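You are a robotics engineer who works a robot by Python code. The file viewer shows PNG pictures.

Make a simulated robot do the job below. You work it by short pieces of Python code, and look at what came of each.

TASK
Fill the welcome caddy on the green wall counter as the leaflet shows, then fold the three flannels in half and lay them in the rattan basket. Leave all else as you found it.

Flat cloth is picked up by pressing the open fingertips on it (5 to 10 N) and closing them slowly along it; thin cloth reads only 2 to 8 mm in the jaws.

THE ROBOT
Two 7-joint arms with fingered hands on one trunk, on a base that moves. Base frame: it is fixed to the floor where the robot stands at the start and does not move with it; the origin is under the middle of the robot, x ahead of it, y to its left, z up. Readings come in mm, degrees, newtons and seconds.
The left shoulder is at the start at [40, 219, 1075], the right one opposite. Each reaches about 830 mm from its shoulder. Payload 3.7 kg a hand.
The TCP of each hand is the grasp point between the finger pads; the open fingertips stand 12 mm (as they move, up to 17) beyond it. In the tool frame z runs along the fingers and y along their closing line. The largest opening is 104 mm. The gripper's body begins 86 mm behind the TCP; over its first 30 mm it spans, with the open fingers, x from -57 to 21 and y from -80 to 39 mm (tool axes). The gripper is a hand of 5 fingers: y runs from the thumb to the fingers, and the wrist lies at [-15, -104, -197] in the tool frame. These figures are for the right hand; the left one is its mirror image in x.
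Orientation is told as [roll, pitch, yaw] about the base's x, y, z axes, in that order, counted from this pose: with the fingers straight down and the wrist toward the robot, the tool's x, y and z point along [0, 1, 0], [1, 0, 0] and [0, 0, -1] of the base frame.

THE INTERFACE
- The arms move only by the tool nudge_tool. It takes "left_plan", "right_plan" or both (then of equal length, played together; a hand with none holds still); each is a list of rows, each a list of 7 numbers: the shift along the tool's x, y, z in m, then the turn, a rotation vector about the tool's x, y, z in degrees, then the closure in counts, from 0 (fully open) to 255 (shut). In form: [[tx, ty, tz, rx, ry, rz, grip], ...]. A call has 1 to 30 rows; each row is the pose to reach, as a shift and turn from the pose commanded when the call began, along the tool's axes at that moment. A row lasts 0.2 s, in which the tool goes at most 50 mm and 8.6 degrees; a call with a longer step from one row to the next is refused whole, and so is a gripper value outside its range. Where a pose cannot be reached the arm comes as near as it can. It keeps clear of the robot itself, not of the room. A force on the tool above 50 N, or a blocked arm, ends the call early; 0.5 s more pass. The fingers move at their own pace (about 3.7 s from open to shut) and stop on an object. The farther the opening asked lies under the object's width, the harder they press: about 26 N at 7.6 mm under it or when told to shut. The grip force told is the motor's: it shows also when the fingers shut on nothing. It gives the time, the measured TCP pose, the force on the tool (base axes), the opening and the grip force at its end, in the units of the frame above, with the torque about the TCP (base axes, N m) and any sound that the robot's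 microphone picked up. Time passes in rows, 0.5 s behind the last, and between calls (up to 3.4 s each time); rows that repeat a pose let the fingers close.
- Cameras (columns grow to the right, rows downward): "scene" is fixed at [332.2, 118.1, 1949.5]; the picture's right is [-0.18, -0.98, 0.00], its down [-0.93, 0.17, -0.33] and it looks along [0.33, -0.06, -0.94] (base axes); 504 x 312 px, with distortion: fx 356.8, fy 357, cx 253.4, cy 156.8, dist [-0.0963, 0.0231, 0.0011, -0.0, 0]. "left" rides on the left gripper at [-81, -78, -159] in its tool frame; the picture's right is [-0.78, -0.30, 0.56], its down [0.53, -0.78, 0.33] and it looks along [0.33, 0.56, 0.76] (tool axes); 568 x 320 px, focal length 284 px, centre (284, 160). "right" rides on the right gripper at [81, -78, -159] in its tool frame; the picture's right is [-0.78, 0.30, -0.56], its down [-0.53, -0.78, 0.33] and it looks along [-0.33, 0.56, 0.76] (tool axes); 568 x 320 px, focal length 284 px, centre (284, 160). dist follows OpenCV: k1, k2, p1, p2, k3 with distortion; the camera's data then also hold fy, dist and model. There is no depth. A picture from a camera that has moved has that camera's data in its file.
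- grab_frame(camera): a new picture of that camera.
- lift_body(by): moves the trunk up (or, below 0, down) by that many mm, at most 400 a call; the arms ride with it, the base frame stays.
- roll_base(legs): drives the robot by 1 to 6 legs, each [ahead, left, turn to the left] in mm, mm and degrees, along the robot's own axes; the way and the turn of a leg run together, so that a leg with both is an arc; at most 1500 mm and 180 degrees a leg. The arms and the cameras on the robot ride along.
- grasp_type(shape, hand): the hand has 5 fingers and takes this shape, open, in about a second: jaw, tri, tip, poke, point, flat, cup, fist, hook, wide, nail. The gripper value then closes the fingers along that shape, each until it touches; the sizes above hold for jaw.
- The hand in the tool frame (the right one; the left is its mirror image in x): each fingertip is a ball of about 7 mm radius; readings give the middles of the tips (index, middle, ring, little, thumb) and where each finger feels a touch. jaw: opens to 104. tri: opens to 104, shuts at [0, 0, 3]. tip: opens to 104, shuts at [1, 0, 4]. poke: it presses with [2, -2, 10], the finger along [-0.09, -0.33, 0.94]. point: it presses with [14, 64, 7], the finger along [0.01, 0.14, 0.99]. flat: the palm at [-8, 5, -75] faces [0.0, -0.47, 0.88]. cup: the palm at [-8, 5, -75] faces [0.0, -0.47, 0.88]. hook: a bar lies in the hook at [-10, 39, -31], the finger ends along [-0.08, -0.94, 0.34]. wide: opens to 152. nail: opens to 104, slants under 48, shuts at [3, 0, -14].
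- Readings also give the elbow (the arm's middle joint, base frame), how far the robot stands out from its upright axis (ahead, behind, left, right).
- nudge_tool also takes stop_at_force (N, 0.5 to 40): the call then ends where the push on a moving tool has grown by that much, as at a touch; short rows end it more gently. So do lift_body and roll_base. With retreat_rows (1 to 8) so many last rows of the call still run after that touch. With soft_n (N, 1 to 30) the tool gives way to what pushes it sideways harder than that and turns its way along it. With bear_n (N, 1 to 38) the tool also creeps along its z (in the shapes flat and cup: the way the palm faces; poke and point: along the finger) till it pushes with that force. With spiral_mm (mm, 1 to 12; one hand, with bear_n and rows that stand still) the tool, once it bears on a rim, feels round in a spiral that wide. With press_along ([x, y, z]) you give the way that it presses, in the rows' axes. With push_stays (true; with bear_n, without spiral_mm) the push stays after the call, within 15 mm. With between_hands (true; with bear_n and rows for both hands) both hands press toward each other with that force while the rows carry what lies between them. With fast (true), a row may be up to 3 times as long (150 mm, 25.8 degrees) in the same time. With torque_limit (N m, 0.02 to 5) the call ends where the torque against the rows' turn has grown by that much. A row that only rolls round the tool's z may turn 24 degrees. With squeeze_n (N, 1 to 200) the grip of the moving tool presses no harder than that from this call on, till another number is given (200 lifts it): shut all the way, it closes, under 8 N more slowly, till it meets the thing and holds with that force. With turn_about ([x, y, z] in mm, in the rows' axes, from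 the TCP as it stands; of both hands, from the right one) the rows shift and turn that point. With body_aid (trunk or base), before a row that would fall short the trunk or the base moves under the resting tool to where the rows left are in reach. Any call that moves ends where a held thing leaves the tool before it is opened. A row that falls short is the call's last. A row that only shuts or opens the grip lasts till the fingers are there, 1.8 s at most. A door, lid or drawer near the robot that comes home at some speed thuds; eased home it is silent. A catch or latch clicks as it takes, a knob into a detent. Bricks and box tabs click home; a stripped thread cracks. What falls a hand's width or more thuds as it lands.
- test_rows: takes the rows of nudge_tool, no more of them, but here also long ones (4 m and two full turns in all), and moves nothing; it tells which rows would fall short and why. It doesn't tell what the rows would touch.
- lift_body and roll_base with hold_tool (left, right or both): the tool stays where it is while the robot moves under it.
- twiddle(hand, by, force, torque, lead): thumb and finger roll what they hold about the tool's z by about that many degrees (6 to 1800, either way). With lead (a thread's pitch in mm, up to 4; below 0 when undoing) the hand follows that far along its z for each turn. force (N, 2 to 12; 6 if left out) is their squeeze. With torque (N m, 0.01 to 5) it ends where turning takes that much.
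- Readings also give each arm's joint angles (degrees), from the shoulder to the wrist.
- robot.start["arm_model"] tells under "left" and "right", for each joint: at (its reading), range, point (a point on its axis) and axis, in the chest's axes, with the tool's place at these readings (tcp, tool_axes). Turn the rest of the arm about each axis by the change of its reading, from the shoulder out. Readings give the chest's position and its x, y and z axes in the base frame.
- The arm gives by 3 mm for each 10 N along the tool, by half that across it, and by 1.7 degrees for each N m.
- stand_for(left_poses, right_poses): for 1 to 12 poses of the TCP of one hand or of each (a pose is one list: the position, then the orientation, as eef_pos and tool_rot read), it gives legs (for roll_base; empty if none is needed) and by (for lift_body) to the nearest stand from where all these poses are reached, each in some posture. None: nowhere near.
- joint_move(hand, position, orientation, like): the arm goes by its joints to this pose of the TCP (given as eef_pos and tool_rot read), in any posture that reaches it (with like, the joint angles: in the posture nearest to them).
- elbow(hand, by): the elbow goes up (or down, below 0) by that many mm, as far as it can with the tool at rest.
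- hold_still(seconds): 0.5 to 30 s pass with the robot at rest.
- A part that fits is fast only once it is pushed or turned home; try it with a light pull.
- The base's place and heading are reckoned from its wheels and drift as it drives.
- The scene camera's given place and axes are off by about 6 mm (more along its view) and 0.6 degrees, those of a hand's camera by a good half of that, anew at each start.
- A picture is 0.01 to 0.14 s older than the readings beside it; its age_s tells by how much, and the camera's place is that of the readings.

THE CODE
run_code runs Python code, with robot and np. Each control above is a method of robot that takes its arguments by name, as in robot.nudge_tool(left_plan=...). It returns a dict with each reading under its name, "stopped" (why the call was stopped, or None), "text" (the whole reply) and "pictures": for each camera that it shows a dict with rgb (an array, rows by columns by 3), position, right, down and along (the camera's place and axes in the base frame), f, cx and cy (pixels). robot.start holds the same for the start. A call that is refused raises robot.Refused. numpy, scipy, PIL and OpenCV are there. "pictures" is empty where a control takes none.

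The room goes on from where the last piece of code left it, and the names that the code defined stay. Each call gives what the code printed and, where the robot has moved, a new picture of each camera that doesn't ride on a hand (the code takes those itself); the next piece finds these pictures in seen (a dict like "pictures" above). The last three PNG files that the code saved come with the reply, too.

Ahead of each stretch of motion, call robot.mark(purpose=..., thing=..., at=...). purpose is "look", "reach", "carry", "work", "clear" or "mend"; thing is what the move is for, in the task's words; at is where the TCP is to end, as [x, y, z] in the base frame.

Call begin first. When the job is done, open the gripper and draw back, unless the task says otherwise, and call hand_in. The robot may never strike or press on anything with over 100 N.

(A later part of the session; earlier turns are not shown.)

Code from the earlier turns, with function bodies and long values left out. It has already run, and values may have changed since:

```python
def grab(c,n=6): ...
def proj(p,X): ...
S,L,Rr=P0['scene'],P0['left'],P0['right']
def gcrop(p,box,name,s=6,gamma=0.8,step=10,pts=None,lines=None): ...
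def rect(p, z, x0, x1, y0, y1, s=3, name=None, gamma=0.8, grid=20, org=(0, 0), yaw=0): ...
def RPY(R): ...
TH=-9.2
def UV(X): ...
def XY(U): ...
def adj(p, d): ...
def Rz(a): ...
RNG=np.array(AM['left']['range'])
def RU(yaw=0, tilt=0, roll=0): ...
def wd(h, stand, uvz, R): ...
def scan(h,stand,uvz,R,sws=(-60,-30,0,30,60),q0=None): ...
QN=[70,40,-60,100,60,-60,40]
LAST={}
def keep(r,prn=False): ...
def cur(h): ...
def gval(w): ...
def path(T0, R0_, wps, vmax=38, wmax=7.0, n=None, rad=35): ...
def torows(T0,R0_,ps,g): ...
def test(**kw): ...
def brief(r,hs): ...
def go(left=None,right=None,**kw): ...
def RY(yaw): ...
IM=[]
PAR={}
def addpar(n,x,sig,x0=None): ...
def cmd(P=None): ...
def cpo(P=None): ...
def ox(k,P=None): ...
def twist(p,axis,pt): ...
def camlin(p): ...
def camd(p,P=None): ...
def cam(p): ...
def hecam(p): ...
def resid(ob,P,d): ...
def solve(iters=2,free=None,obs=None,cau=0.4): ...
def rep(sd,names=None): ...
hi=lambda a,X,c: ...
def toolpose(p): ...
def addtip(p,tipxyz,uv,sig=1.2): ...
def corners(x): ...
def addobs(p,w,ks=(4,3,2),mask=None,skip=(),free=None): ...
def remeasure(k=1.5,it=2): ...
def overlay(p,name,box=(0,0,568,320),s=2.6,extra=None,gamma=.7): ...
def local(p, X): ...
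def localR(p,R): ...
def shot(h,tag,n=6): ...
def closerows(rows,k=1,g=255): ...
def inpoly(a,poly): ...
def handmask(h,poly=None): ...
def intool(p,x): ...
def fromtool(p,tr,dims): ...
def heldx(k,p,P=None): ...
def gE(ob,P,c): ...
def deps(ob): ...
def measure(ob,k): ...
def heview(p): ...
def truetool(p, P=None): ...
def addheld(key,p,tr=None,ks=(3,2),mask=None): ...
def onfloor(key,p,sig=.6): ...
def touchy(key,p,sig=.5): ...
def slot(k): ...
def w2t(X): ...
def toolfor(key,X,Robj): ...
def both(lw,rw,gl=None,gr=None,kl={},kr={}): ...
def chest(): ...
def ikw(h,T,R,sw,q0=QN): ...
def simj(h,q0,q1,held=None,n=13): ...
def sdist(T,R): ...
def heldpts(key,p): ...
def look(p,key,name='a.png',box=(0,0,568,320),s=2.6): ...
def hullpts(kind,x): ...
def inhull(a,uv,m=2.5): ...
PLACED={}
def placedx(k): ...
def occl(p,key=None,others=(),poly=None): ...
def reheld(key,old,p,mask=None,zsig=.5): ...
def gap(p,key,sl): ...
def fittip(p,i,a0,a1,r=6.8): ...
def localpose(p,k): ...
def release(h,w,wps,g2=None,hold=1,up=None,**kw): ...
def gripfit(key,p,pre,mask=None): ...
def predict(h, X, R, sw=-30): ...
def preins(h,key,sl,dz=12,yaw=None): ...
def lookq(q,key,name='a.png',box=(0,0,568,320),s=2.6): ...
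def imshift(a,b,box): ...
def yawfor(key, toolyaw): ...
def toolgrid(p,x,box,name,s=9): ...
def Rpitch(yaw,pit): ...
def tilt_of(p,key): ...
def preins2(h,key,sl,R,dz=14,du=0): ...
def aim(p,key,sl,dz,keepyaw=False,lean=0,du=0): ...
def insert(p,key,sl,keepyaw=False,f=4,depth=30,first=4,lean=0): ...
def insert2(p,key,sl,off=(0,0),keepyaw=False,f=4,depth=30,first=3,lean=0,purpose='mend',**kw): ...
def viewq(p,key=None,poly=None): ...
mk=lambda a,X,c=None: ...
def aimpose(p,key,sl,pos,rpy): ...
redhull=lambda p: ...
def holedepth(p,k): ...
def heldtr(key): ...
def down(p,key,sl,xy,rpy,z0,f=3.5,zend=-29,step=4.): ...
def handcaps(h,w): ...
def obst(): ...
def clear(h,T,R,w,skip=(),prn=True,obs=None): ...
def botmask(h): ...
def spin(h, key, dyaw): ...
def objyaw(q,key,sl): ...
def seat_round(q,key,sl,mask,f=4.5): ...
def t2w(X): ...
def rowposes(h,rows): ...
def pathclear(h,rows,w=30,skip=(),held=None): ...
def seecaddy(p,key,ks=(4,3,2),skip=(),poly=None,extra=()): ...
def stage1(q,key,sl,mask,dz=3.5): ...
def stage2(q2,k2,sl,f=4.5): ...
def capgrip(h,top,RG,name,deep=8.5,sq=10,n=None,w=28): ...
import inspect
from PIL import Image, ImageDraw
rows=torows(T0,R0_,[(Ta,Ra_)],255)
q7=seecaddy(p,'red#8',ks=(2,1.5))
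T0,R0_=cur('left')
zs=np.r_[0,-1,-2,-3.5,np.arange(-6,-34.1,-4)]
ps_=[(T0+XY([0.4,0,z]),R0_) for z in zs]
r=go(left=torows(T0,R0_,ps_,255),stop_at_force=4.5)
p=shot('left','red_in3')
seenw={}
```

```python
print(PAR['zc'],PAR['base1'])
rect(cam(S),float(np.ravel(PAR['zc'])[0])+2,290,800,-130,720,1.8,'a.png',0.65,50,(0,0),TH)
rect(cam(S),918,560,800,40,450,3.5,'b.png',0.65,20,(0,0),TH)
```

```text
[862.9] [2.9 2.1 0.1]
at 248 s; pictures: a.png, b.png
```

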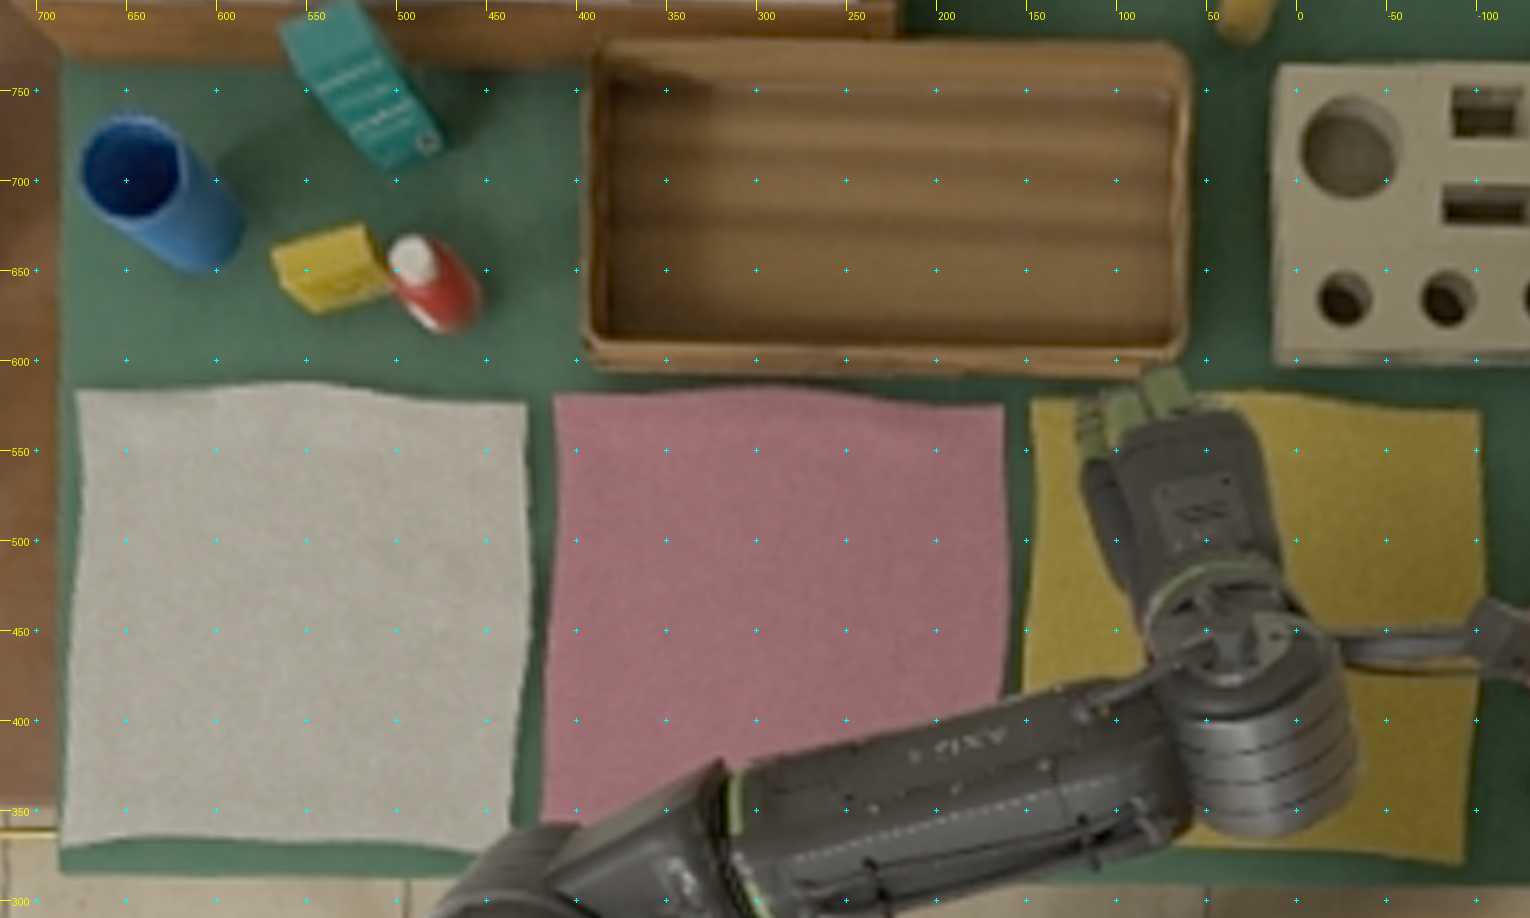

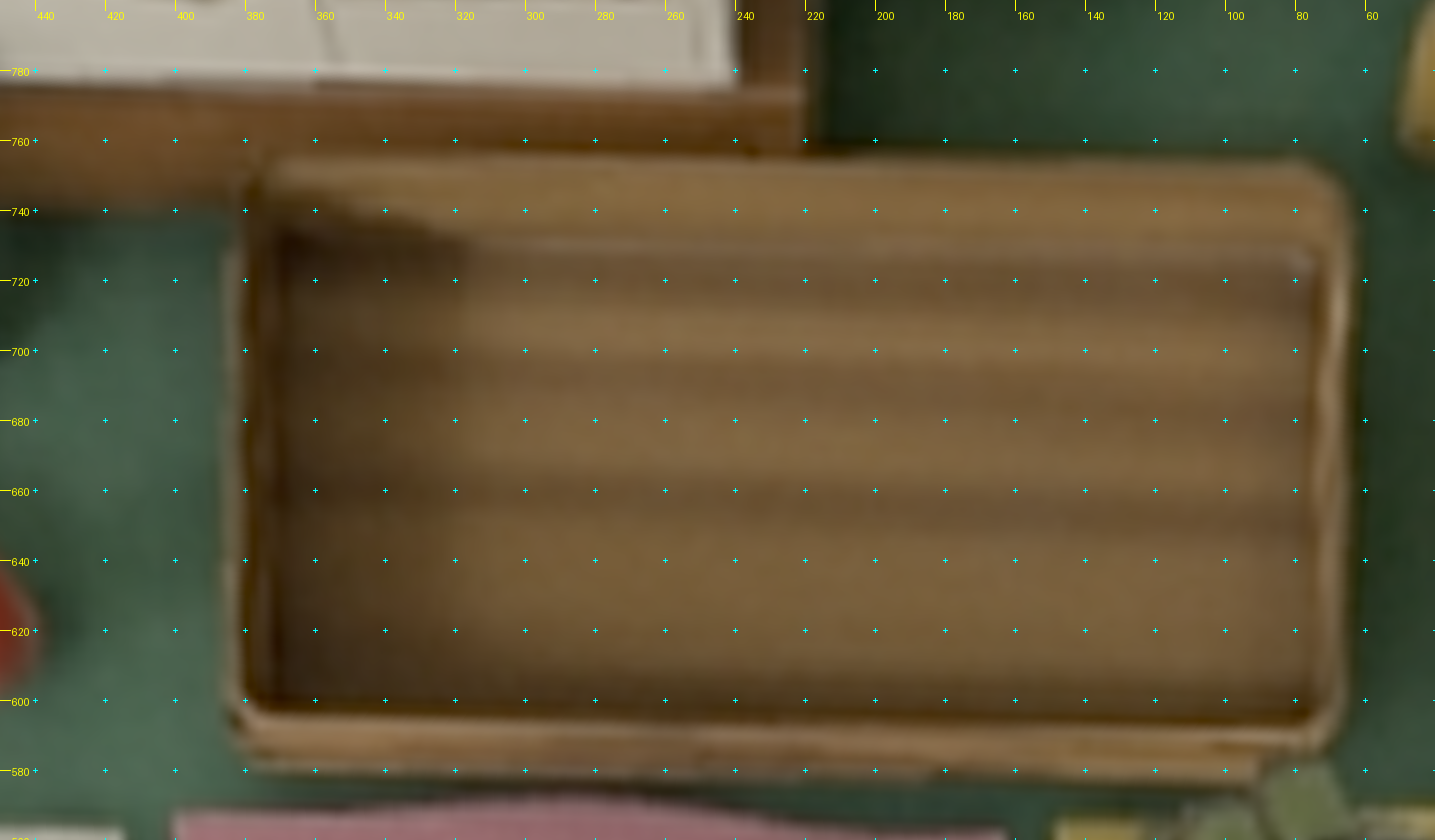

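```python
print(RNG.tolist(), QN)
# pictures that show the basket from the hands
Xb=XY([673,224,900])
for im in IM:
    try: c=cam(im) if 'lin' in im else hecam(im)
    except: continue
    a=proj(c,Xb[None])[0]; d=np.linalg.norm(c['position']-Xb)
    if 0<a[0]<568 and 0<a[1]<320 and (Xb-c['position'])@c['along']>0: print(im['tag'],np.round(a).tolist(),round(d),'lin' in im)
def best(h,stand,uvz,R):
    o=[x for x in scan(h,stand,uvz,R,sws=(-60,-40,-20,0,20),q0=QN) if x[1]<1.5]
    if not o: return None
    b=max(o,key=lambda x:x[3]); return (b[0],round(b[3]),np.round(b[5]).astype(int).tolist())
st=(50,270,0,1140)
for nm,vl,vr in(('yellow',128,-78),('pink',394,186),('white',660,452)):
    print(nm,best('left',st,[455,vl,875],RU(-15)),best('right',st,[455,vr,875],RU(15)))
    print('  up',best('left',st,[480,vl,1060],RU(-15)),best('right',st,[480,vr,1060],RU(15)))
for t in(0,15,30): print('basket',t,best('left',st,[725,328,890],RU(-15,t)),best('right',st,[725,120,890],RU(15,t)))
```

```text
[[-66.0, 170.0], [-23.0, 147.0], [-147.0, 147.0], [2.0, 144.0], [-164.0, 164.0], [-115.0, 115.0], [-172.0, 172.0]] [70, 40, -60, 100, 60, -60, 40]
left_drv [243.0, 306.0] 494 True
white_pre0 [374.0, 17.0] 623 True
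amber_ins [144.0, 296.0] 418 True
amber_ins2 [146.0, 295.0] 416 True
amber_in [126.0, 292.0] 403 True
white_pre [374.0, 17.0] 623 True
white_grip [387.0, 6.0] 613 True
yellow (-20, 21, [69, -2, -84, 100, 33, -94, 79]) (-20, 21, [-6, 66, 6, 123, 61, -66, 14])
  up (20, 21, [114, -2, -93, 92, 78, -79, 82]) (-20, 29, [65, 79, -38, 115, 85, -81, 19])
pink (-40, 12, [34, 37, -43, 132, 31, -96, 44]) (-40, 14, [39, 31, -50, 130, 28, -98, 49])
  up (0, 20, [107, 48, -84, 124, 77, -81, 63]) (0, 22, [104, 41, -82, 122, 75, -84, 68])
white (20, 26, [-1, 100, -20, 118, 75, -31, 21]) (-20, 14, [70, -9, -85, 92, 33, -93, 79])
  up (-20, 33, [58, 83, -32, 111, 88, -80, 11]) (20, 15, [114, -8, -92, 85, 77, -79, 81])
basket 0 (0, 38, [85, 15, -91, 57, 67, -53, 35]) (0, 50, [84, 27, -90, 62, 71, -51, 27])
basket 15 (0, 44, [82, 21, -93, 73, 40, -48, 56]) (0, 57, [80, 34, -90, 78, 45, -43, 47])
basket 30 (0, 48, [77, 25, -94, 82, 11, -48, 76]) (-20, 58, [59, 35, -66, 86, 14, -43, 50])
at 248 s; pictures: none, as the robot has not moved
```

```python
def RF(h,tilt=1.5,yw=10,rl=3): return RU(-yw,tilt,-rl) if h=='left' else RU(yw,tilt,rl)
def handgap(Tl,Rl,Tr,Rr,w=30):
    a=handcaps('left',w); b=handcaps('right',w); A=a[:,:3]@Rl.T+Tl; B=b[:,:3]@Rr.T+Tr
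    return (np.linalg.norm(A[:,None]-B[None],axis=2)-a[:,3,None]-b[None,:,3]).min()
print('gap',handgap(XY([455,128,875]),RF('left'),XY([455,-78,875]),RF('right')))
print(UV(RF('right')@[0,0,-100]))
for st in((15,270,0,1140),(15,255,0,1140),(15,290,0,1140)):
    print(st)
    for nm,vl,vr in(('yellow',128,-78),('pink',394,186),('white',660,452)):
        print(nm,best('left',st,[455,vl,875],RF('left')),best('right',st,[455,vr,875],RF('right')))
        print('  up',best('left',st,[480,vl,1040],RF('left')),best('right',st,[480,vr,1040],RF('right')))
    for t in(5,20): print('basket',t,best('left',st,[725,328,890],RF('left',t)),best('right',st,[725,120,890],RF('right',t)))
T0,R0_=cur('left')
wps=[(T0+XY([-2,0,50]),R0_),(XY([575,-185,1015]),RU(-45,4)),(XY([525,-30,1000]),RU(-26,2,-3))]
rows=release('left',34,wps,g2=gval(50),up=25)
print(len(rows)); test(left=rows); pathclear('left',rows,w=36,skip=('red',))
Tr,Rr=cur('right'); print([round(handgap(T,R,Tr,Rr,60)) for T,R in rowposes('left',rows)])
```

```text
gap 33.43513690394876
[-2.6 -5.2 99.8]
(15, 270, 0, 1140)
yellow (-20, 21, [69, -2, -83, 95, 31, -91, 81]) (-40, 26, [6, 50, 6, 118, 54, -78, 10])
  up (20, 21, [112, -2, -96, 89, 73, -76, 86]) (-20, 32, [61, 76, -39, 112, 79, -77, 23])
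pink (-40, 17, [36, 36, -42, 127, 29, -92, 47]) (-40, 19, [40, 31, -49, 125, 26, -94, 52])
  up (0, 24, [103, 47, -86, 120, 70, -78, 67]) (0, 25, [101, 41, -84, 119, 68, -81, 71])
white (-40, 31, [3, 52, 12, 113, 58, -77, 3]) (-20, 15, [70, -8, -84, 87, 31, -90, 81])
  up (-20, 37, [57, 79, -34, 107, 83, -76, 16]) (20, 15, [111, -8, -96, 82, 73, -76, 85])
basket 5 (0, 35, [84, 12, -91, 49, 64, -47, 39]) (0, 47, [83, 24, -90, 55, 68, -45, 31])
basket 20 (0, 42, [80, 19, -93, 66, 34, -42, 64]) (0, 54, [79, 31, -90, 71, 38, -37, 55])
(15, 255, 0, 1140)
yellow (0, 24, [83, 1, -97, 98, 43, -82, 94]) (-40, 25, [7, 50, 4, 119, 52, -79, 12])
  up (20, 24, [112, 1, -97, 92, 73, -76, 87]) (-20, 31, [63, 74, -41, 113, 78, -78, 26])
pink (-40, 17, [34, 38, -39, 127, 30, -91, 45]) (-40, 20, [42, 29, -51, 124, 25, -95, 53])
  up (0, 23, [104, 50, -87, 121, 71, -76, 65]) (0, 26, [101, 38, -84, 118, 67, -82, 72])
white (-40, 33, [3, 52, 14, 111, 60, -77, 0]) (-20, 12, [70, -11, -84, 84, 31, -89, 81])
  up (-20, 39, [55, 79, -32, 105, 84, -75, 13]) (20, 12, [111, -11, -95, 78, 73, -76, 84])
basket 5 (0, 37, [84, 14, -91, 51, 64, -47, 38]) (0, 45, [83, 22, -90, 55, 67, -45, 32])
basket 20 (0, 44, [80, 21, -92, 67, 34, -42, 63]) (0, 52, [79, 29, -91, 70, 37, -38, 57])
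(15, 290, 0, 1140)
yellow (-20, 18, [69, -5, -84, 91, 31, -90, 81]) (-40, 29, [4, 51, 9, 115, 56, -78, 6])
  up (20, 18, [111, -5, -96, 85, 73, -76, 86]) (-20, 35, [58, 77, -36, 109, 81, -76, 19])
pink (-40, 18, [38, 33, -46, 126, 28, -93, 50]) (-40, 18, [38, 34, -45, 126, 28, -93, 49])
  up (0, 24, [102, 44, -85, 120, 69, -79, 69]) (0, 24, [102, 44, -85, 120, 69, -79, 69])
white (-40, 29, [5, 51, 9, 115, 56, -78, 6]) (-20, 18, [69, -5, -83, 92, 31, -90, 81])
  up (-20, 35, [60, 77, -37, 109, 81, -76, 19]) (20, 19, [111, -4, -96, 86, 73, -76, 86])
basket 5 (0, 31, [84, 8, -92, 47, 63, -47, 40]) (0, 49, [83, 26, -90, 56, 70, -44, 28])
basket 20 (0, 39, [80, 16, -93, 64, 33, -43, 65]) (0, 56, [79, 33, -90, 71, 40, -35, 53])
11
every row is in reach
left fingertips at the last pose, as now bent (base frame): [[521.0, -129.0, 997.0], [531.0, -115.0, 996.0], [522.0, -86.0, 1065.0], [528.0, -76.0, 1068.0], [498.0, -103.0, 996.0]]
hand clearance [('pink', (24.5, 0)), ('white', (24.9, 0)), ('tealR', (57.8, 0)), ('purple', (59.2, 6))]
[-3, 1, 13, 21, 29, 35, 45, 55, 71, 89, 99]
at 250 s; pictures: scene
```

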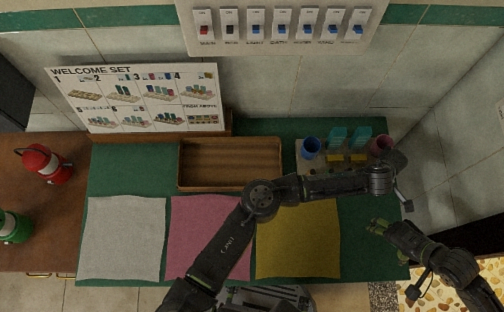

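```python
print(UV(Tr),LAST['right_tool_rot'])
wps=[(T0+XY([-1,0,55]),R0_),(XY([590,-180,1020]),RU(-45,4)),(XY([525,-30,1005]),RU(-26,2,-3))]
rows=release('left',34,wps,g2=gval(50),up=25)
print([round(handgap(T,R,Tr,Rr,60)) for T,R in rowposes('left',rows)])
robot.mark(purpose='clear',thing='red bottle in the welcome caddy',at=XY([525,-30,1005]).tolist())
r=go(left=rows)
p=shot('left','after_red'); gcrop(p,(0,0,568,320),'a.png',2.4,0.65,step=40)
print(LAST['stands out'])
```

```text
[ 399.7 -192.6 1007.8] [-0.2, -0.1, 25.6]
[-3, 1, 17, 28, 42, 48, 55, 63, 76, 93, 102]
t 253.8 stopped None base [156.2, 98.5, -23.8] chest [157.4, 96.2, 1139.5]
left [513.0, -112.7, 1005.0] UV [ 524.4  -29.2 1005. ] [-1.8, -2.9, -35.2] F [-0.1, -0.3, 0.0] M [0.05, -0.01, 0.04] w 50.2 gf 0.0
   q [98.0, 15.7, -86.0, 118.2, 59.7, -90.8, 91.2] elbowUV [ 547.2  310.4 1185.1] tips [[-8.9, 31.5, 4.6], [9.0, 31.7, 4.1], [24.9, -7.4, -55.3], [36.9, -9.0, -61.7], [1.0, -33.1, 3.4]]
  | left joints allow a turn about the tool's z of: [230.0, -110.0]
[480.0, 360.0, 340.0, 610.0]
at 255 s; pictures: scene, a.png
```

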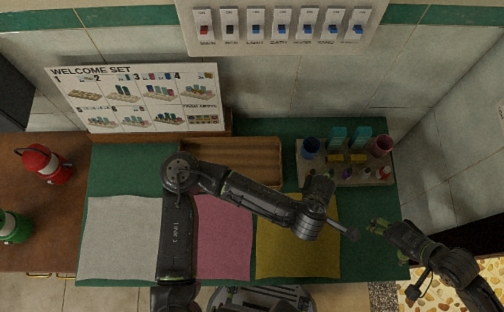

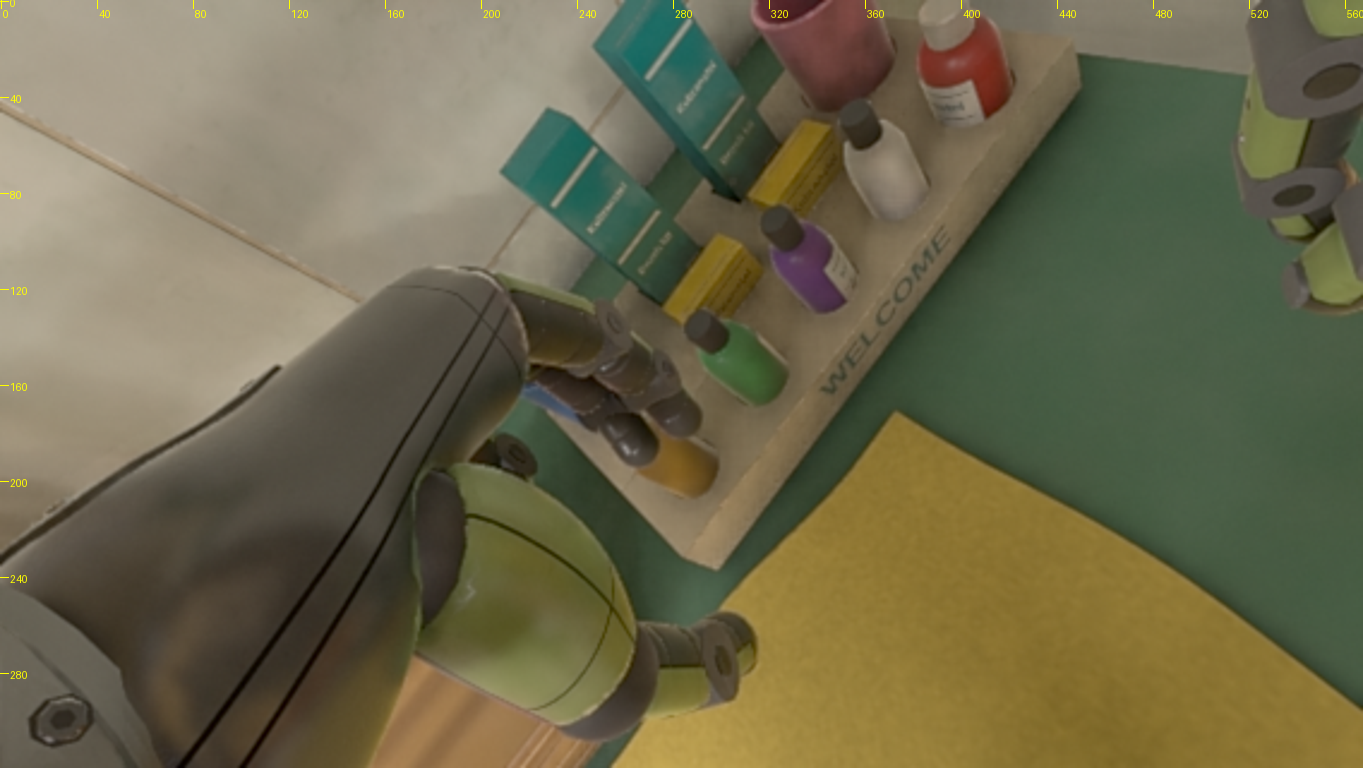

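```python
def pose6(uvz,R): return [*XY(uvz).tolist(),*RPY(R)]
def sf(L,Rr_):
    r=robot.stand_for(left_poses=L,right_poses=Rr_); print(r['text'][:400])
    return r
L=[pose6([455,v,z],RF('left')) for v in(128,394,660) for z in(875,1040)]+[pose6([725,328,890],RF('left',20))]
Rr_=[pose6([455,v,z],RF('right')) for v in(-78,186,452) for z in(875,1040)]+[pose6([725,120,890],RF('right',20))]
r=sf(L,Rr_)
r=sf([pose6([330,860,1000],RF('left'))],[pose6([330,650,1000],RF('right'))])
r=sf([pose6([200,760,900],RF('left'))],[pose6([200,550,900],RF('right'))])
print(LAST['robot x, y, heading'])
```

```text
legs: None
by: None
legs: [[-300.0, 225.0, 0.0], [0.0, 0.0, 30.0]]
by: -100.0
legs: [[-375.0, 225.0, 0.0]]
by: 0.0
[156.2, 98.5, -23.8]
at 257 s; pictures: scene
```

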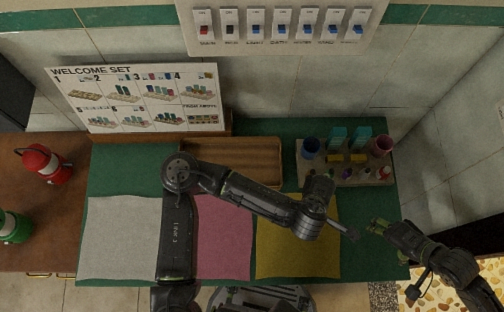

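```python
def sf(L,Rr_,nm=''):
    r=robot.stand_for(left_poses=L,right_poses=Rr_); lg=r.get('legs')
    if lg is None: print(nm,None); return
    P=np.array([141,125.]); hd=-14.5
    for a,b,t in lg: P=P+(Rz(hd+t/2)@[a,b,0])[:2]; hd+=t
    print(nm,'stand',P.round().tolist(),hd,'by',r['by'])
FL={'yellow':(128,-78),'pink':(394,186),'white':(660,452)}
bl=[pose6([712,328,890],RF('left',20))]; br=[pose6([712,120,890],RF('right',20))]
sf(bl,br,'basket')
for nm,(vl,vr) in FL.items():
    sf([pose6([455,vl,875],RF('left'))],[pose6([455,vr,875],RF('right'))],nm+' only')
    sf([pose6([455,vl,z],RF('left')) for z in(875,1030)]+bl,[pose6([455,vr,z],RF('right')) for z in(875,1030)]+br,nm+'+basket')
for a,b in(('yellow','pink'),('pink','white'),('yellow','white')):
    sf([pose6([455,FL[n][0],z],RF('left')) for z in(875,1030) for n in(a,b)]+bl,[pose6([455,FL[n][1],z],RF('right')) for z in(875,1030) for n in(a,b)]+br,a+b+'+basket')
```

```text
basket stand [141.0, 125.0] -14.5 by -200.0
yellow only stand [68.0, 144.0] -14.5 by 0.0
yellow+basket stand [141.0, 125.0] -14.5 by -200.0
pink only stand [122.0, 52.0] -14.5 by 0.0
pink+basket stand [33.0, 308.0] 0.5 by -100.0
white only stand [87.0, 216.0] 0.5 by 0.0
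white+basket stand [15.0, 235.0] 15.5 by -200.0
yellowpink+basket stand [33.0, 308.0] 0.5 by 0.0
pinkwhite+basket stand [15.0, 235.0] 15.5 by -200.0
yellowwhite+basket stand [15.0, 235.0] 15.5 by -200.0
at 260 s; pictures: scene
```

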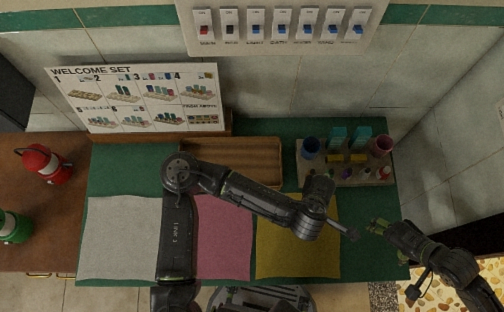

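```python
b=LAST['robot x, y, heading']; P0=UV([b[0]+2.9,b[1]+2.1,0]); print(P0)
D=XY([22,292,0])-XY([*P0[:2],0]); th=TH-(b[2]+0.1)
leg=(Rz(-th/2)@Rz(-b[2])@D)[:2]; print(leg,th)
robot.mark(purpose='reach',thing='yellow flannel',at=XY([452,128,875]).tolist())
r=keep(robot.roll_base(legs=[[float(leg[0]),float(leg[1]),float(th)]])); brief(r,['left','right'])
STAND=2; addpar('base2',PAR['base1'].copy(),[6,6,.8])
pl=shot('left','drv2_l'); pr=shot('right','drv2_r')
gcrop(pl,(0,0,568,320),'a.png',2.4,0.65,step=40); gcrop(pr,(0,0,568,320),'b.png',2.4,0.65,step=40)
```

```text
[141.  124.7   0. ]
[-139.4  150.7] 14.5
t 262.8 stopped None base [70.4, 278.4, -9.0] chest [70.7, 279.0, 1139.5]
left [467.7, 166.6, 1005.2] UV [ 435.   239.2 1005.2] [-1.8, -2.9, -20.5] F [0.0, -0.3, 0.0] M [0.07, -0.01, 0.03] w 50.2 gf 0.0
   q [98.0, 15.7, -86.0, 118.0, 59.7, -90.8, 91.1] elbowUV [ 372.  574. 1185.] tips [[-8.9, 31.5, 4.6], [9.0, 31.7, 4.1], [24.9, -7.4, -55.3], [36.9, -9.0, -61.7], [1.0, -33.1, 3.4]]
right [359.2, -7.8, 1008.2] UV [ 355.8   49.7 1008.2] [-0.3, -0.1, 40.3] F [0.1, 0.2, -0.2] M [-0.02, 0.0, -0.01] w 97.6 gf 0.1
   q [46.7, 83.8, -28.3, 136.4, 99.0, -68.8, 2.2] elbowUV [ 107.4 -245.  1123.1] tips [[8.1, 58.2, 3.3], [-9.0, 59.1, 3.8], [-25.6, -7.7, -55.9], [-37.1, -7.4, -61.7], [-0.2, -58.5, 1.0]]
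at 265 s; pictures: scene, a.png, b.png
```

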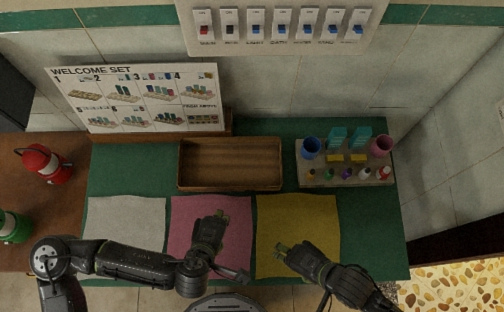

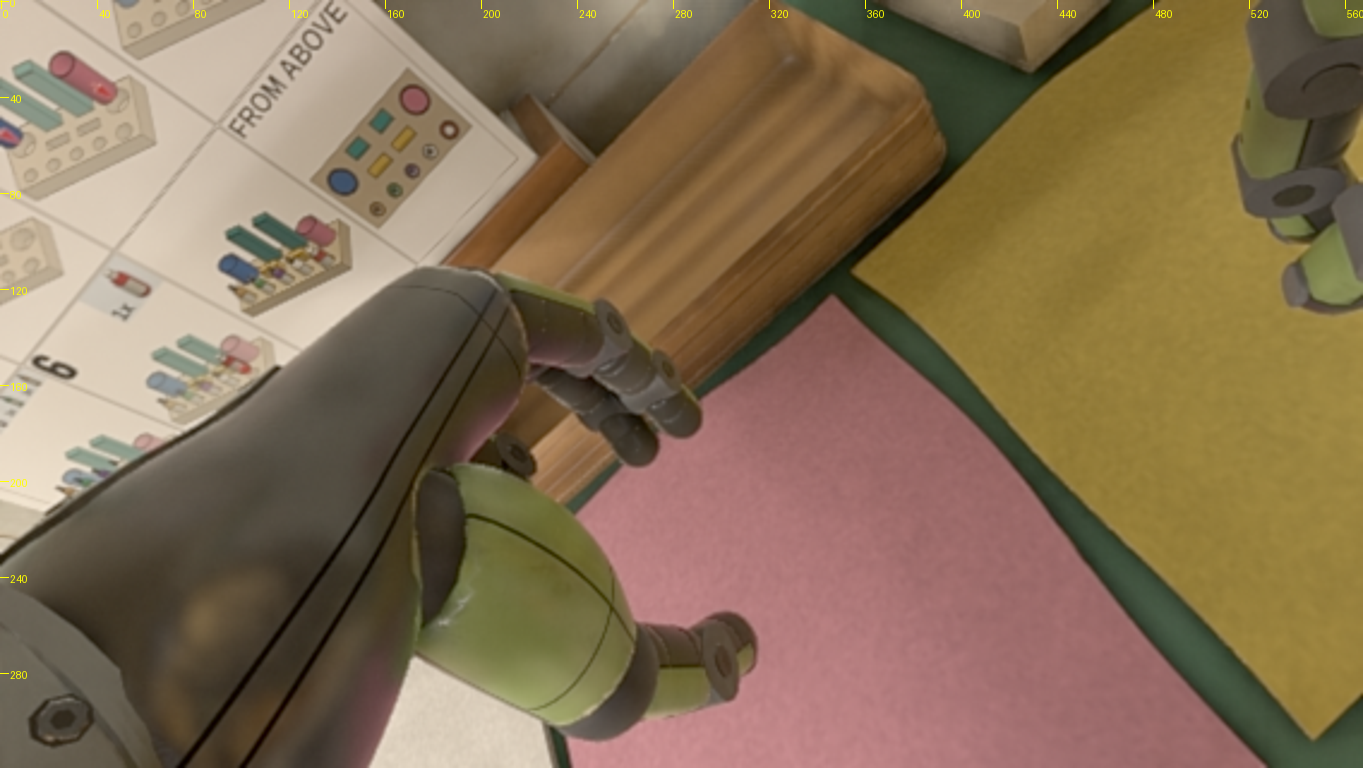

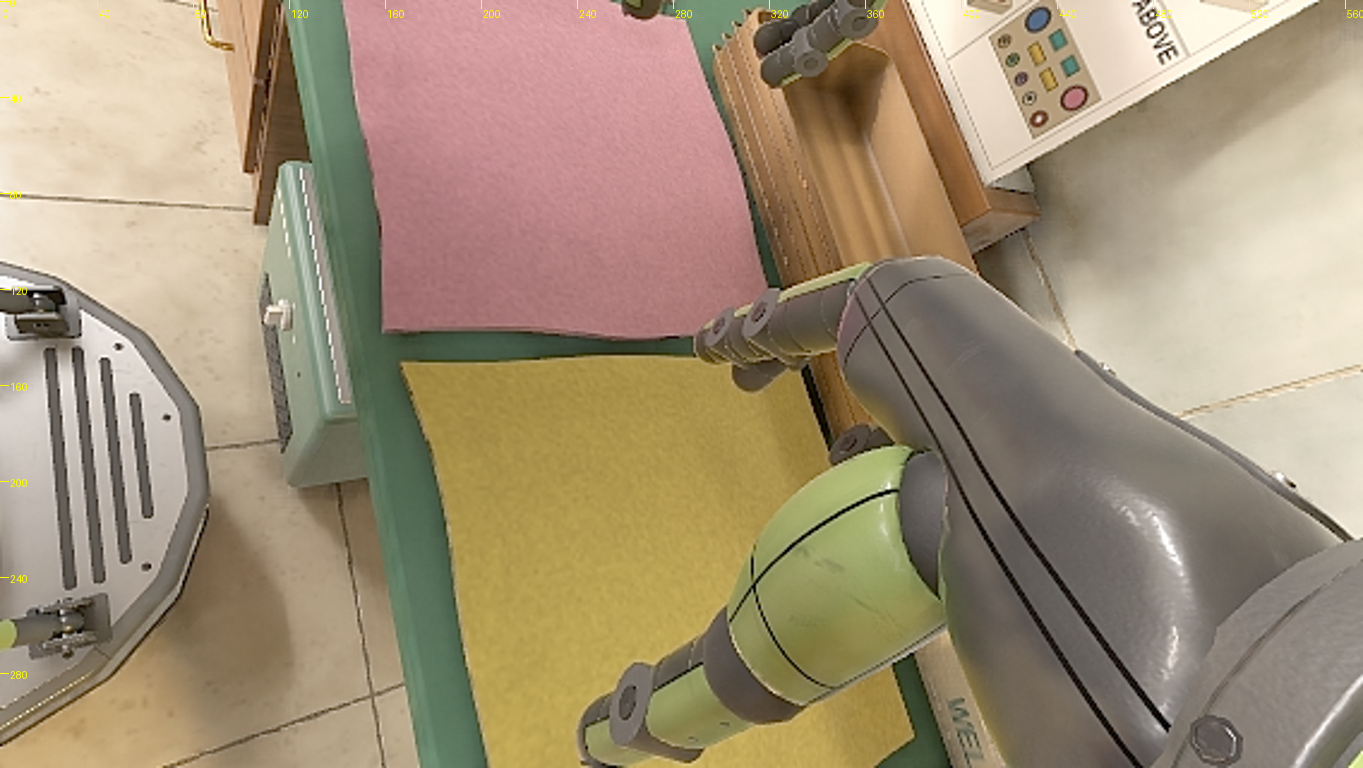

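```python
camlin(pl); camlin(pr)
S2=grab('scene',8); S2c=adj(S2,PAR['scene'])
rect(S2c,865,290,800,-130,720,1.8,'a.png',0.65,50,(0,0),TH)
rect(cam(pl),865,300,800,-130,450,2,'b.png',0.65,50,(0,0),TH)
rect(cam(pr),865,300,800,-130,450,2,'c.png',0.8,50,(0,0),TH)
```

```text
at 267 s; pictures: a.png, b.png, c.png
```

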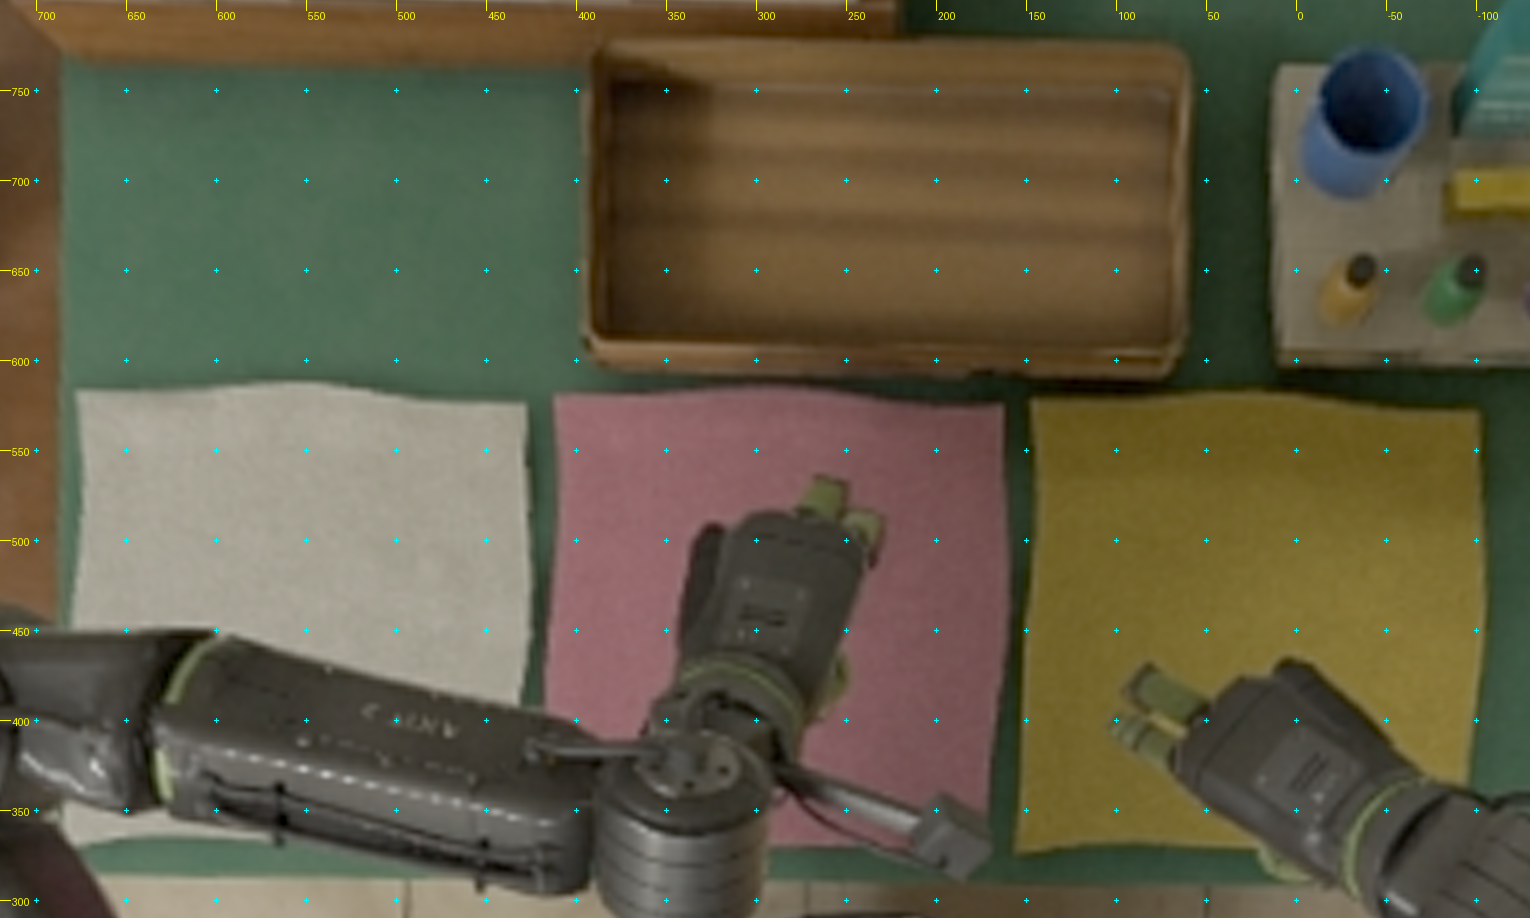

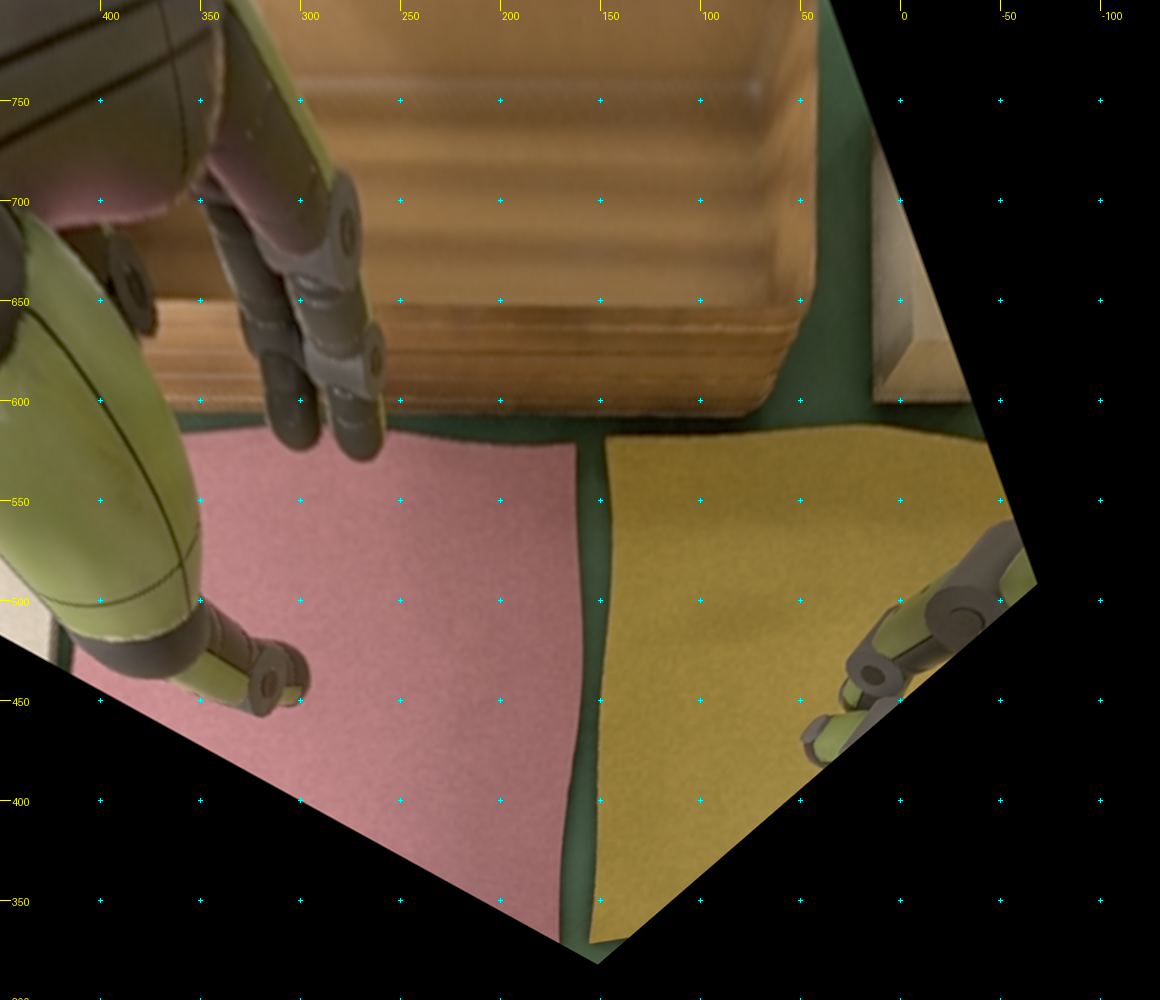

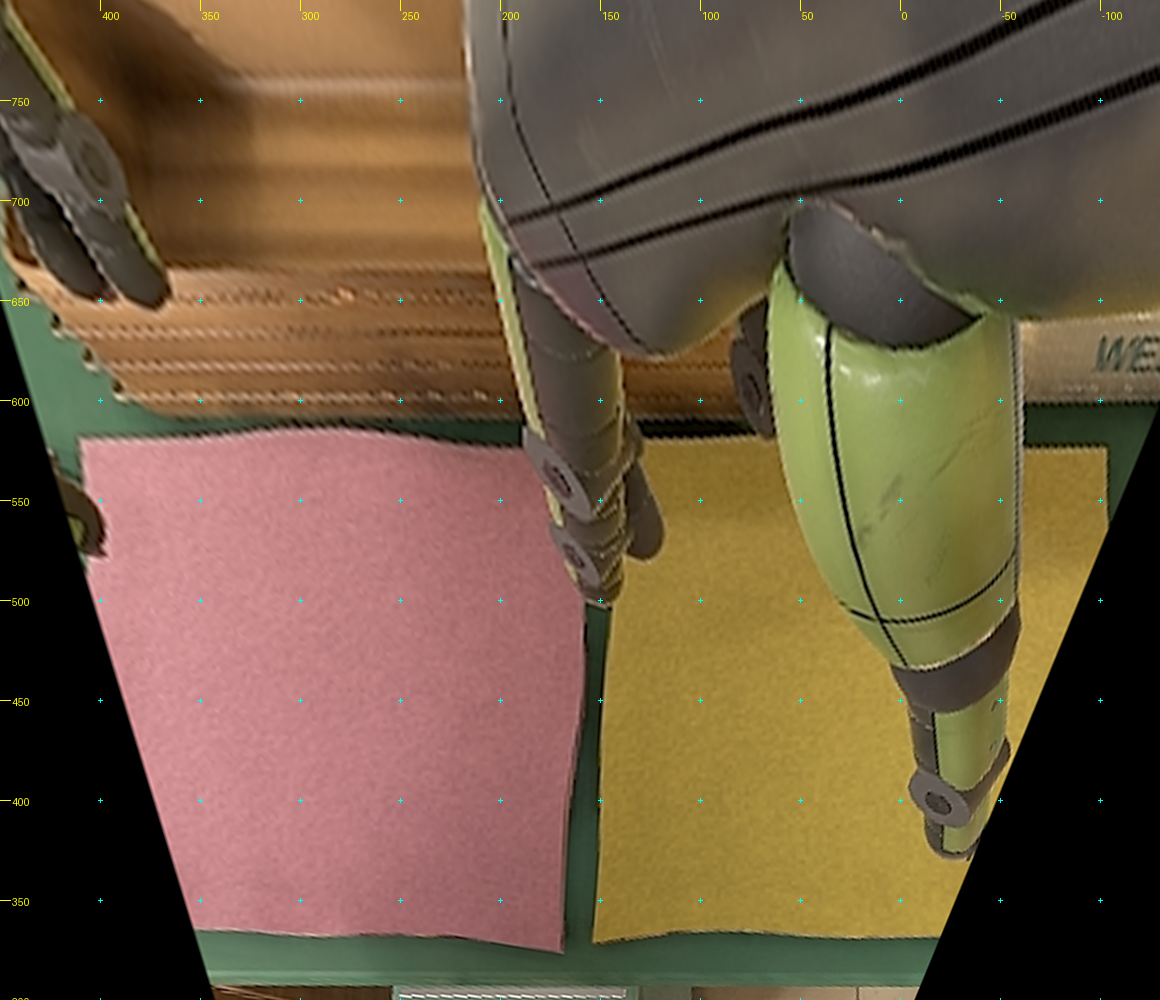

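```python
print(UV(cam(pl)['position']),UV(cam(pr)['position']))
PIN={'yellow':{'left':(456.5,127),'right':(451,-82)},'pink':{'left':(459,393),'right':(453,183)},'white':{'left':(460,656),'right':(454.5,449)}}
def told(h,uvz,R): return predict(h,XY(uvz),R)
tl=told('left',[*PIN['yellow']['left'],883],RF('left')); tr=told('right',[*PIN['yellow']['right'],883],RF('right'))
print(UV(tl[0]),UV(tr[0]),RPY(tl[1]),RPY(tr[1]))
lw=[(tl[0]+XY([-3,12,45]),tl[1]),tl]; rw=[(tr[0]+XY([-10,8,45]),RF('right',yw=16)),tr]
Lr,Rr2=both(lw,rw,gval(50),gval(50))
print(len(Lr),[round(handgap(*a,*b,60)) for a,b in zip(rowposes('left',Lr),rowposes('right',Rr2))])
_=test(left=Lr,right=Rr2)
```

```text
[ 341.6  183.3 1160.7] [ 240.4   46.6 1166.5]
[450.  120.9 882.5] [450.2 -87.3 884.2] [ -3.   -1.6 -19.5] [ 2.4 -2.2  0.6]
8 [106, 97, 83, 70, 58, 49, 41, 36]
every row is in reach
left fingertips at the last pose, as now bent (base frame): [[490.0, 27.0, 880.0], [496.0, 44.0, 879.0], [465.0, 76.0, 935.0], [467.0, 88.0, 942.0], [433.0, 59.0, 878.0]]
right fingertips at the last pose, as now bent (base frame): [[488.0, -147.0, 885.0], [489.0, -165.0, 883.0], [421.0, -184.0, 940.0], [420.0, -196.0, 945.0], [371.0, -157.0, 882.0]]
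at 270 s; pictures: scene
```

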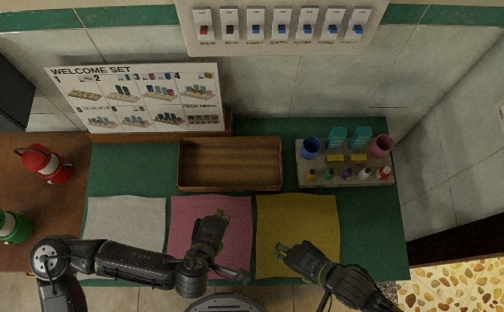

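```python
lw=[(tl[0]+XY([-3,12,45]),tl[1]),(tl[0]+[0,0,2],tl[1])]; rw=[(tr[0]+XY([-10,8,45]),RF('right',yw=16)),(tr[0]+[0,0,2],tr[1])]
Lr,Rr2=both(lw,rw,gval(50),gval(50),kl=dict(vmax=30),kr=dict(vmax=30))
robot.mark(purpose='reach',thing='yellow flannel',at=tl[0].tolist())
r=go(left=Lr,right=Rr2)
pl=shot('left','yel_pre_l'); pr=shot('right','yel_pre_r'); camlin(pl); camlin(pr)
def two(pl,pr,name,s=2.0,gl=.65,gr=.85):
    a=[Image.fromarray((255*(np.clip(p['rgb'],0,255)/255.)**g).astype('uint8')).resize((int(568*s),int(320*s)),Image.BICUBIC) for p,g in((pl,gl),(pr,gr))]
    o=Image.new('RGB',(a[0].width,a[0].height*2)); o.paste(a[0],(0,0)); o.paste(a[1],(0,a[0].height)); o.save(name)
two(pl,pr,'a.png')
for p in(pl,pr): print(UV(truetool(p)[0]))
rect(cam(pl),866,300,620,-130,200,3,'b.png',0.65,20,(0,0),TH)
rect(cam(pr),866,300,620,-130,200,3,'c.png',0.8,20,(0,0),TH)
```

```text
t 272.6 stopped None base [70.4, 278.4, -9.0] chest [71.0, 277.4, 1140.0]
left [463.5, 47.0, 884.6] UV [450.  120.5 884.6] [-2.9, -1.7, -19.4] F [-0.1, -0.3, 0.1] M [0.05, 0.0, 0.03] w 50.2 gf 0.1
   q [80.2, -5.1, -92.4, 94.2, 41.3, -86.6, 91.7] elbowUV [ 373.4  459.7 1086. ] tips [[-8.9, 31.5, 4.6], [9.0, 31.7, 4.1], [24.9, -7.4, -55.3], [36.9, -9.0, -61.7], [1.0, -33.1, 3.4]]
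right [429.7, -156.5, 887.0] UV [449.2 -85.8 887. ] [2.1, -2.1, 0.7] F [0.1, -0.2, 0.0] M [0.01, 0.02, 0.02] w 49.9 gf 0.2
   q [32.6, 90.4, -44.8, 119.3, 68.2, -42.4, 28.6] elbowUV [  81.7 -248.  1138. ] tips [[10.1, 33.3, 4.5], [-9.0, 32.4, 3.8], [-25.6, -7.7, -55.9], [-35.6, -8.5, -62.2], [0.0, -33.2, 2.8]]
  | left joints allow a turn about the tool's z of: [150.0, -50.0] | right joints allow a turn about the tool's z of: [140.0, -190.0]
[456.3 126.5 885.7]
[450.5 -80.9 886.7]
at 273 s; pictures: scene, a.png, b.png, c.png
```

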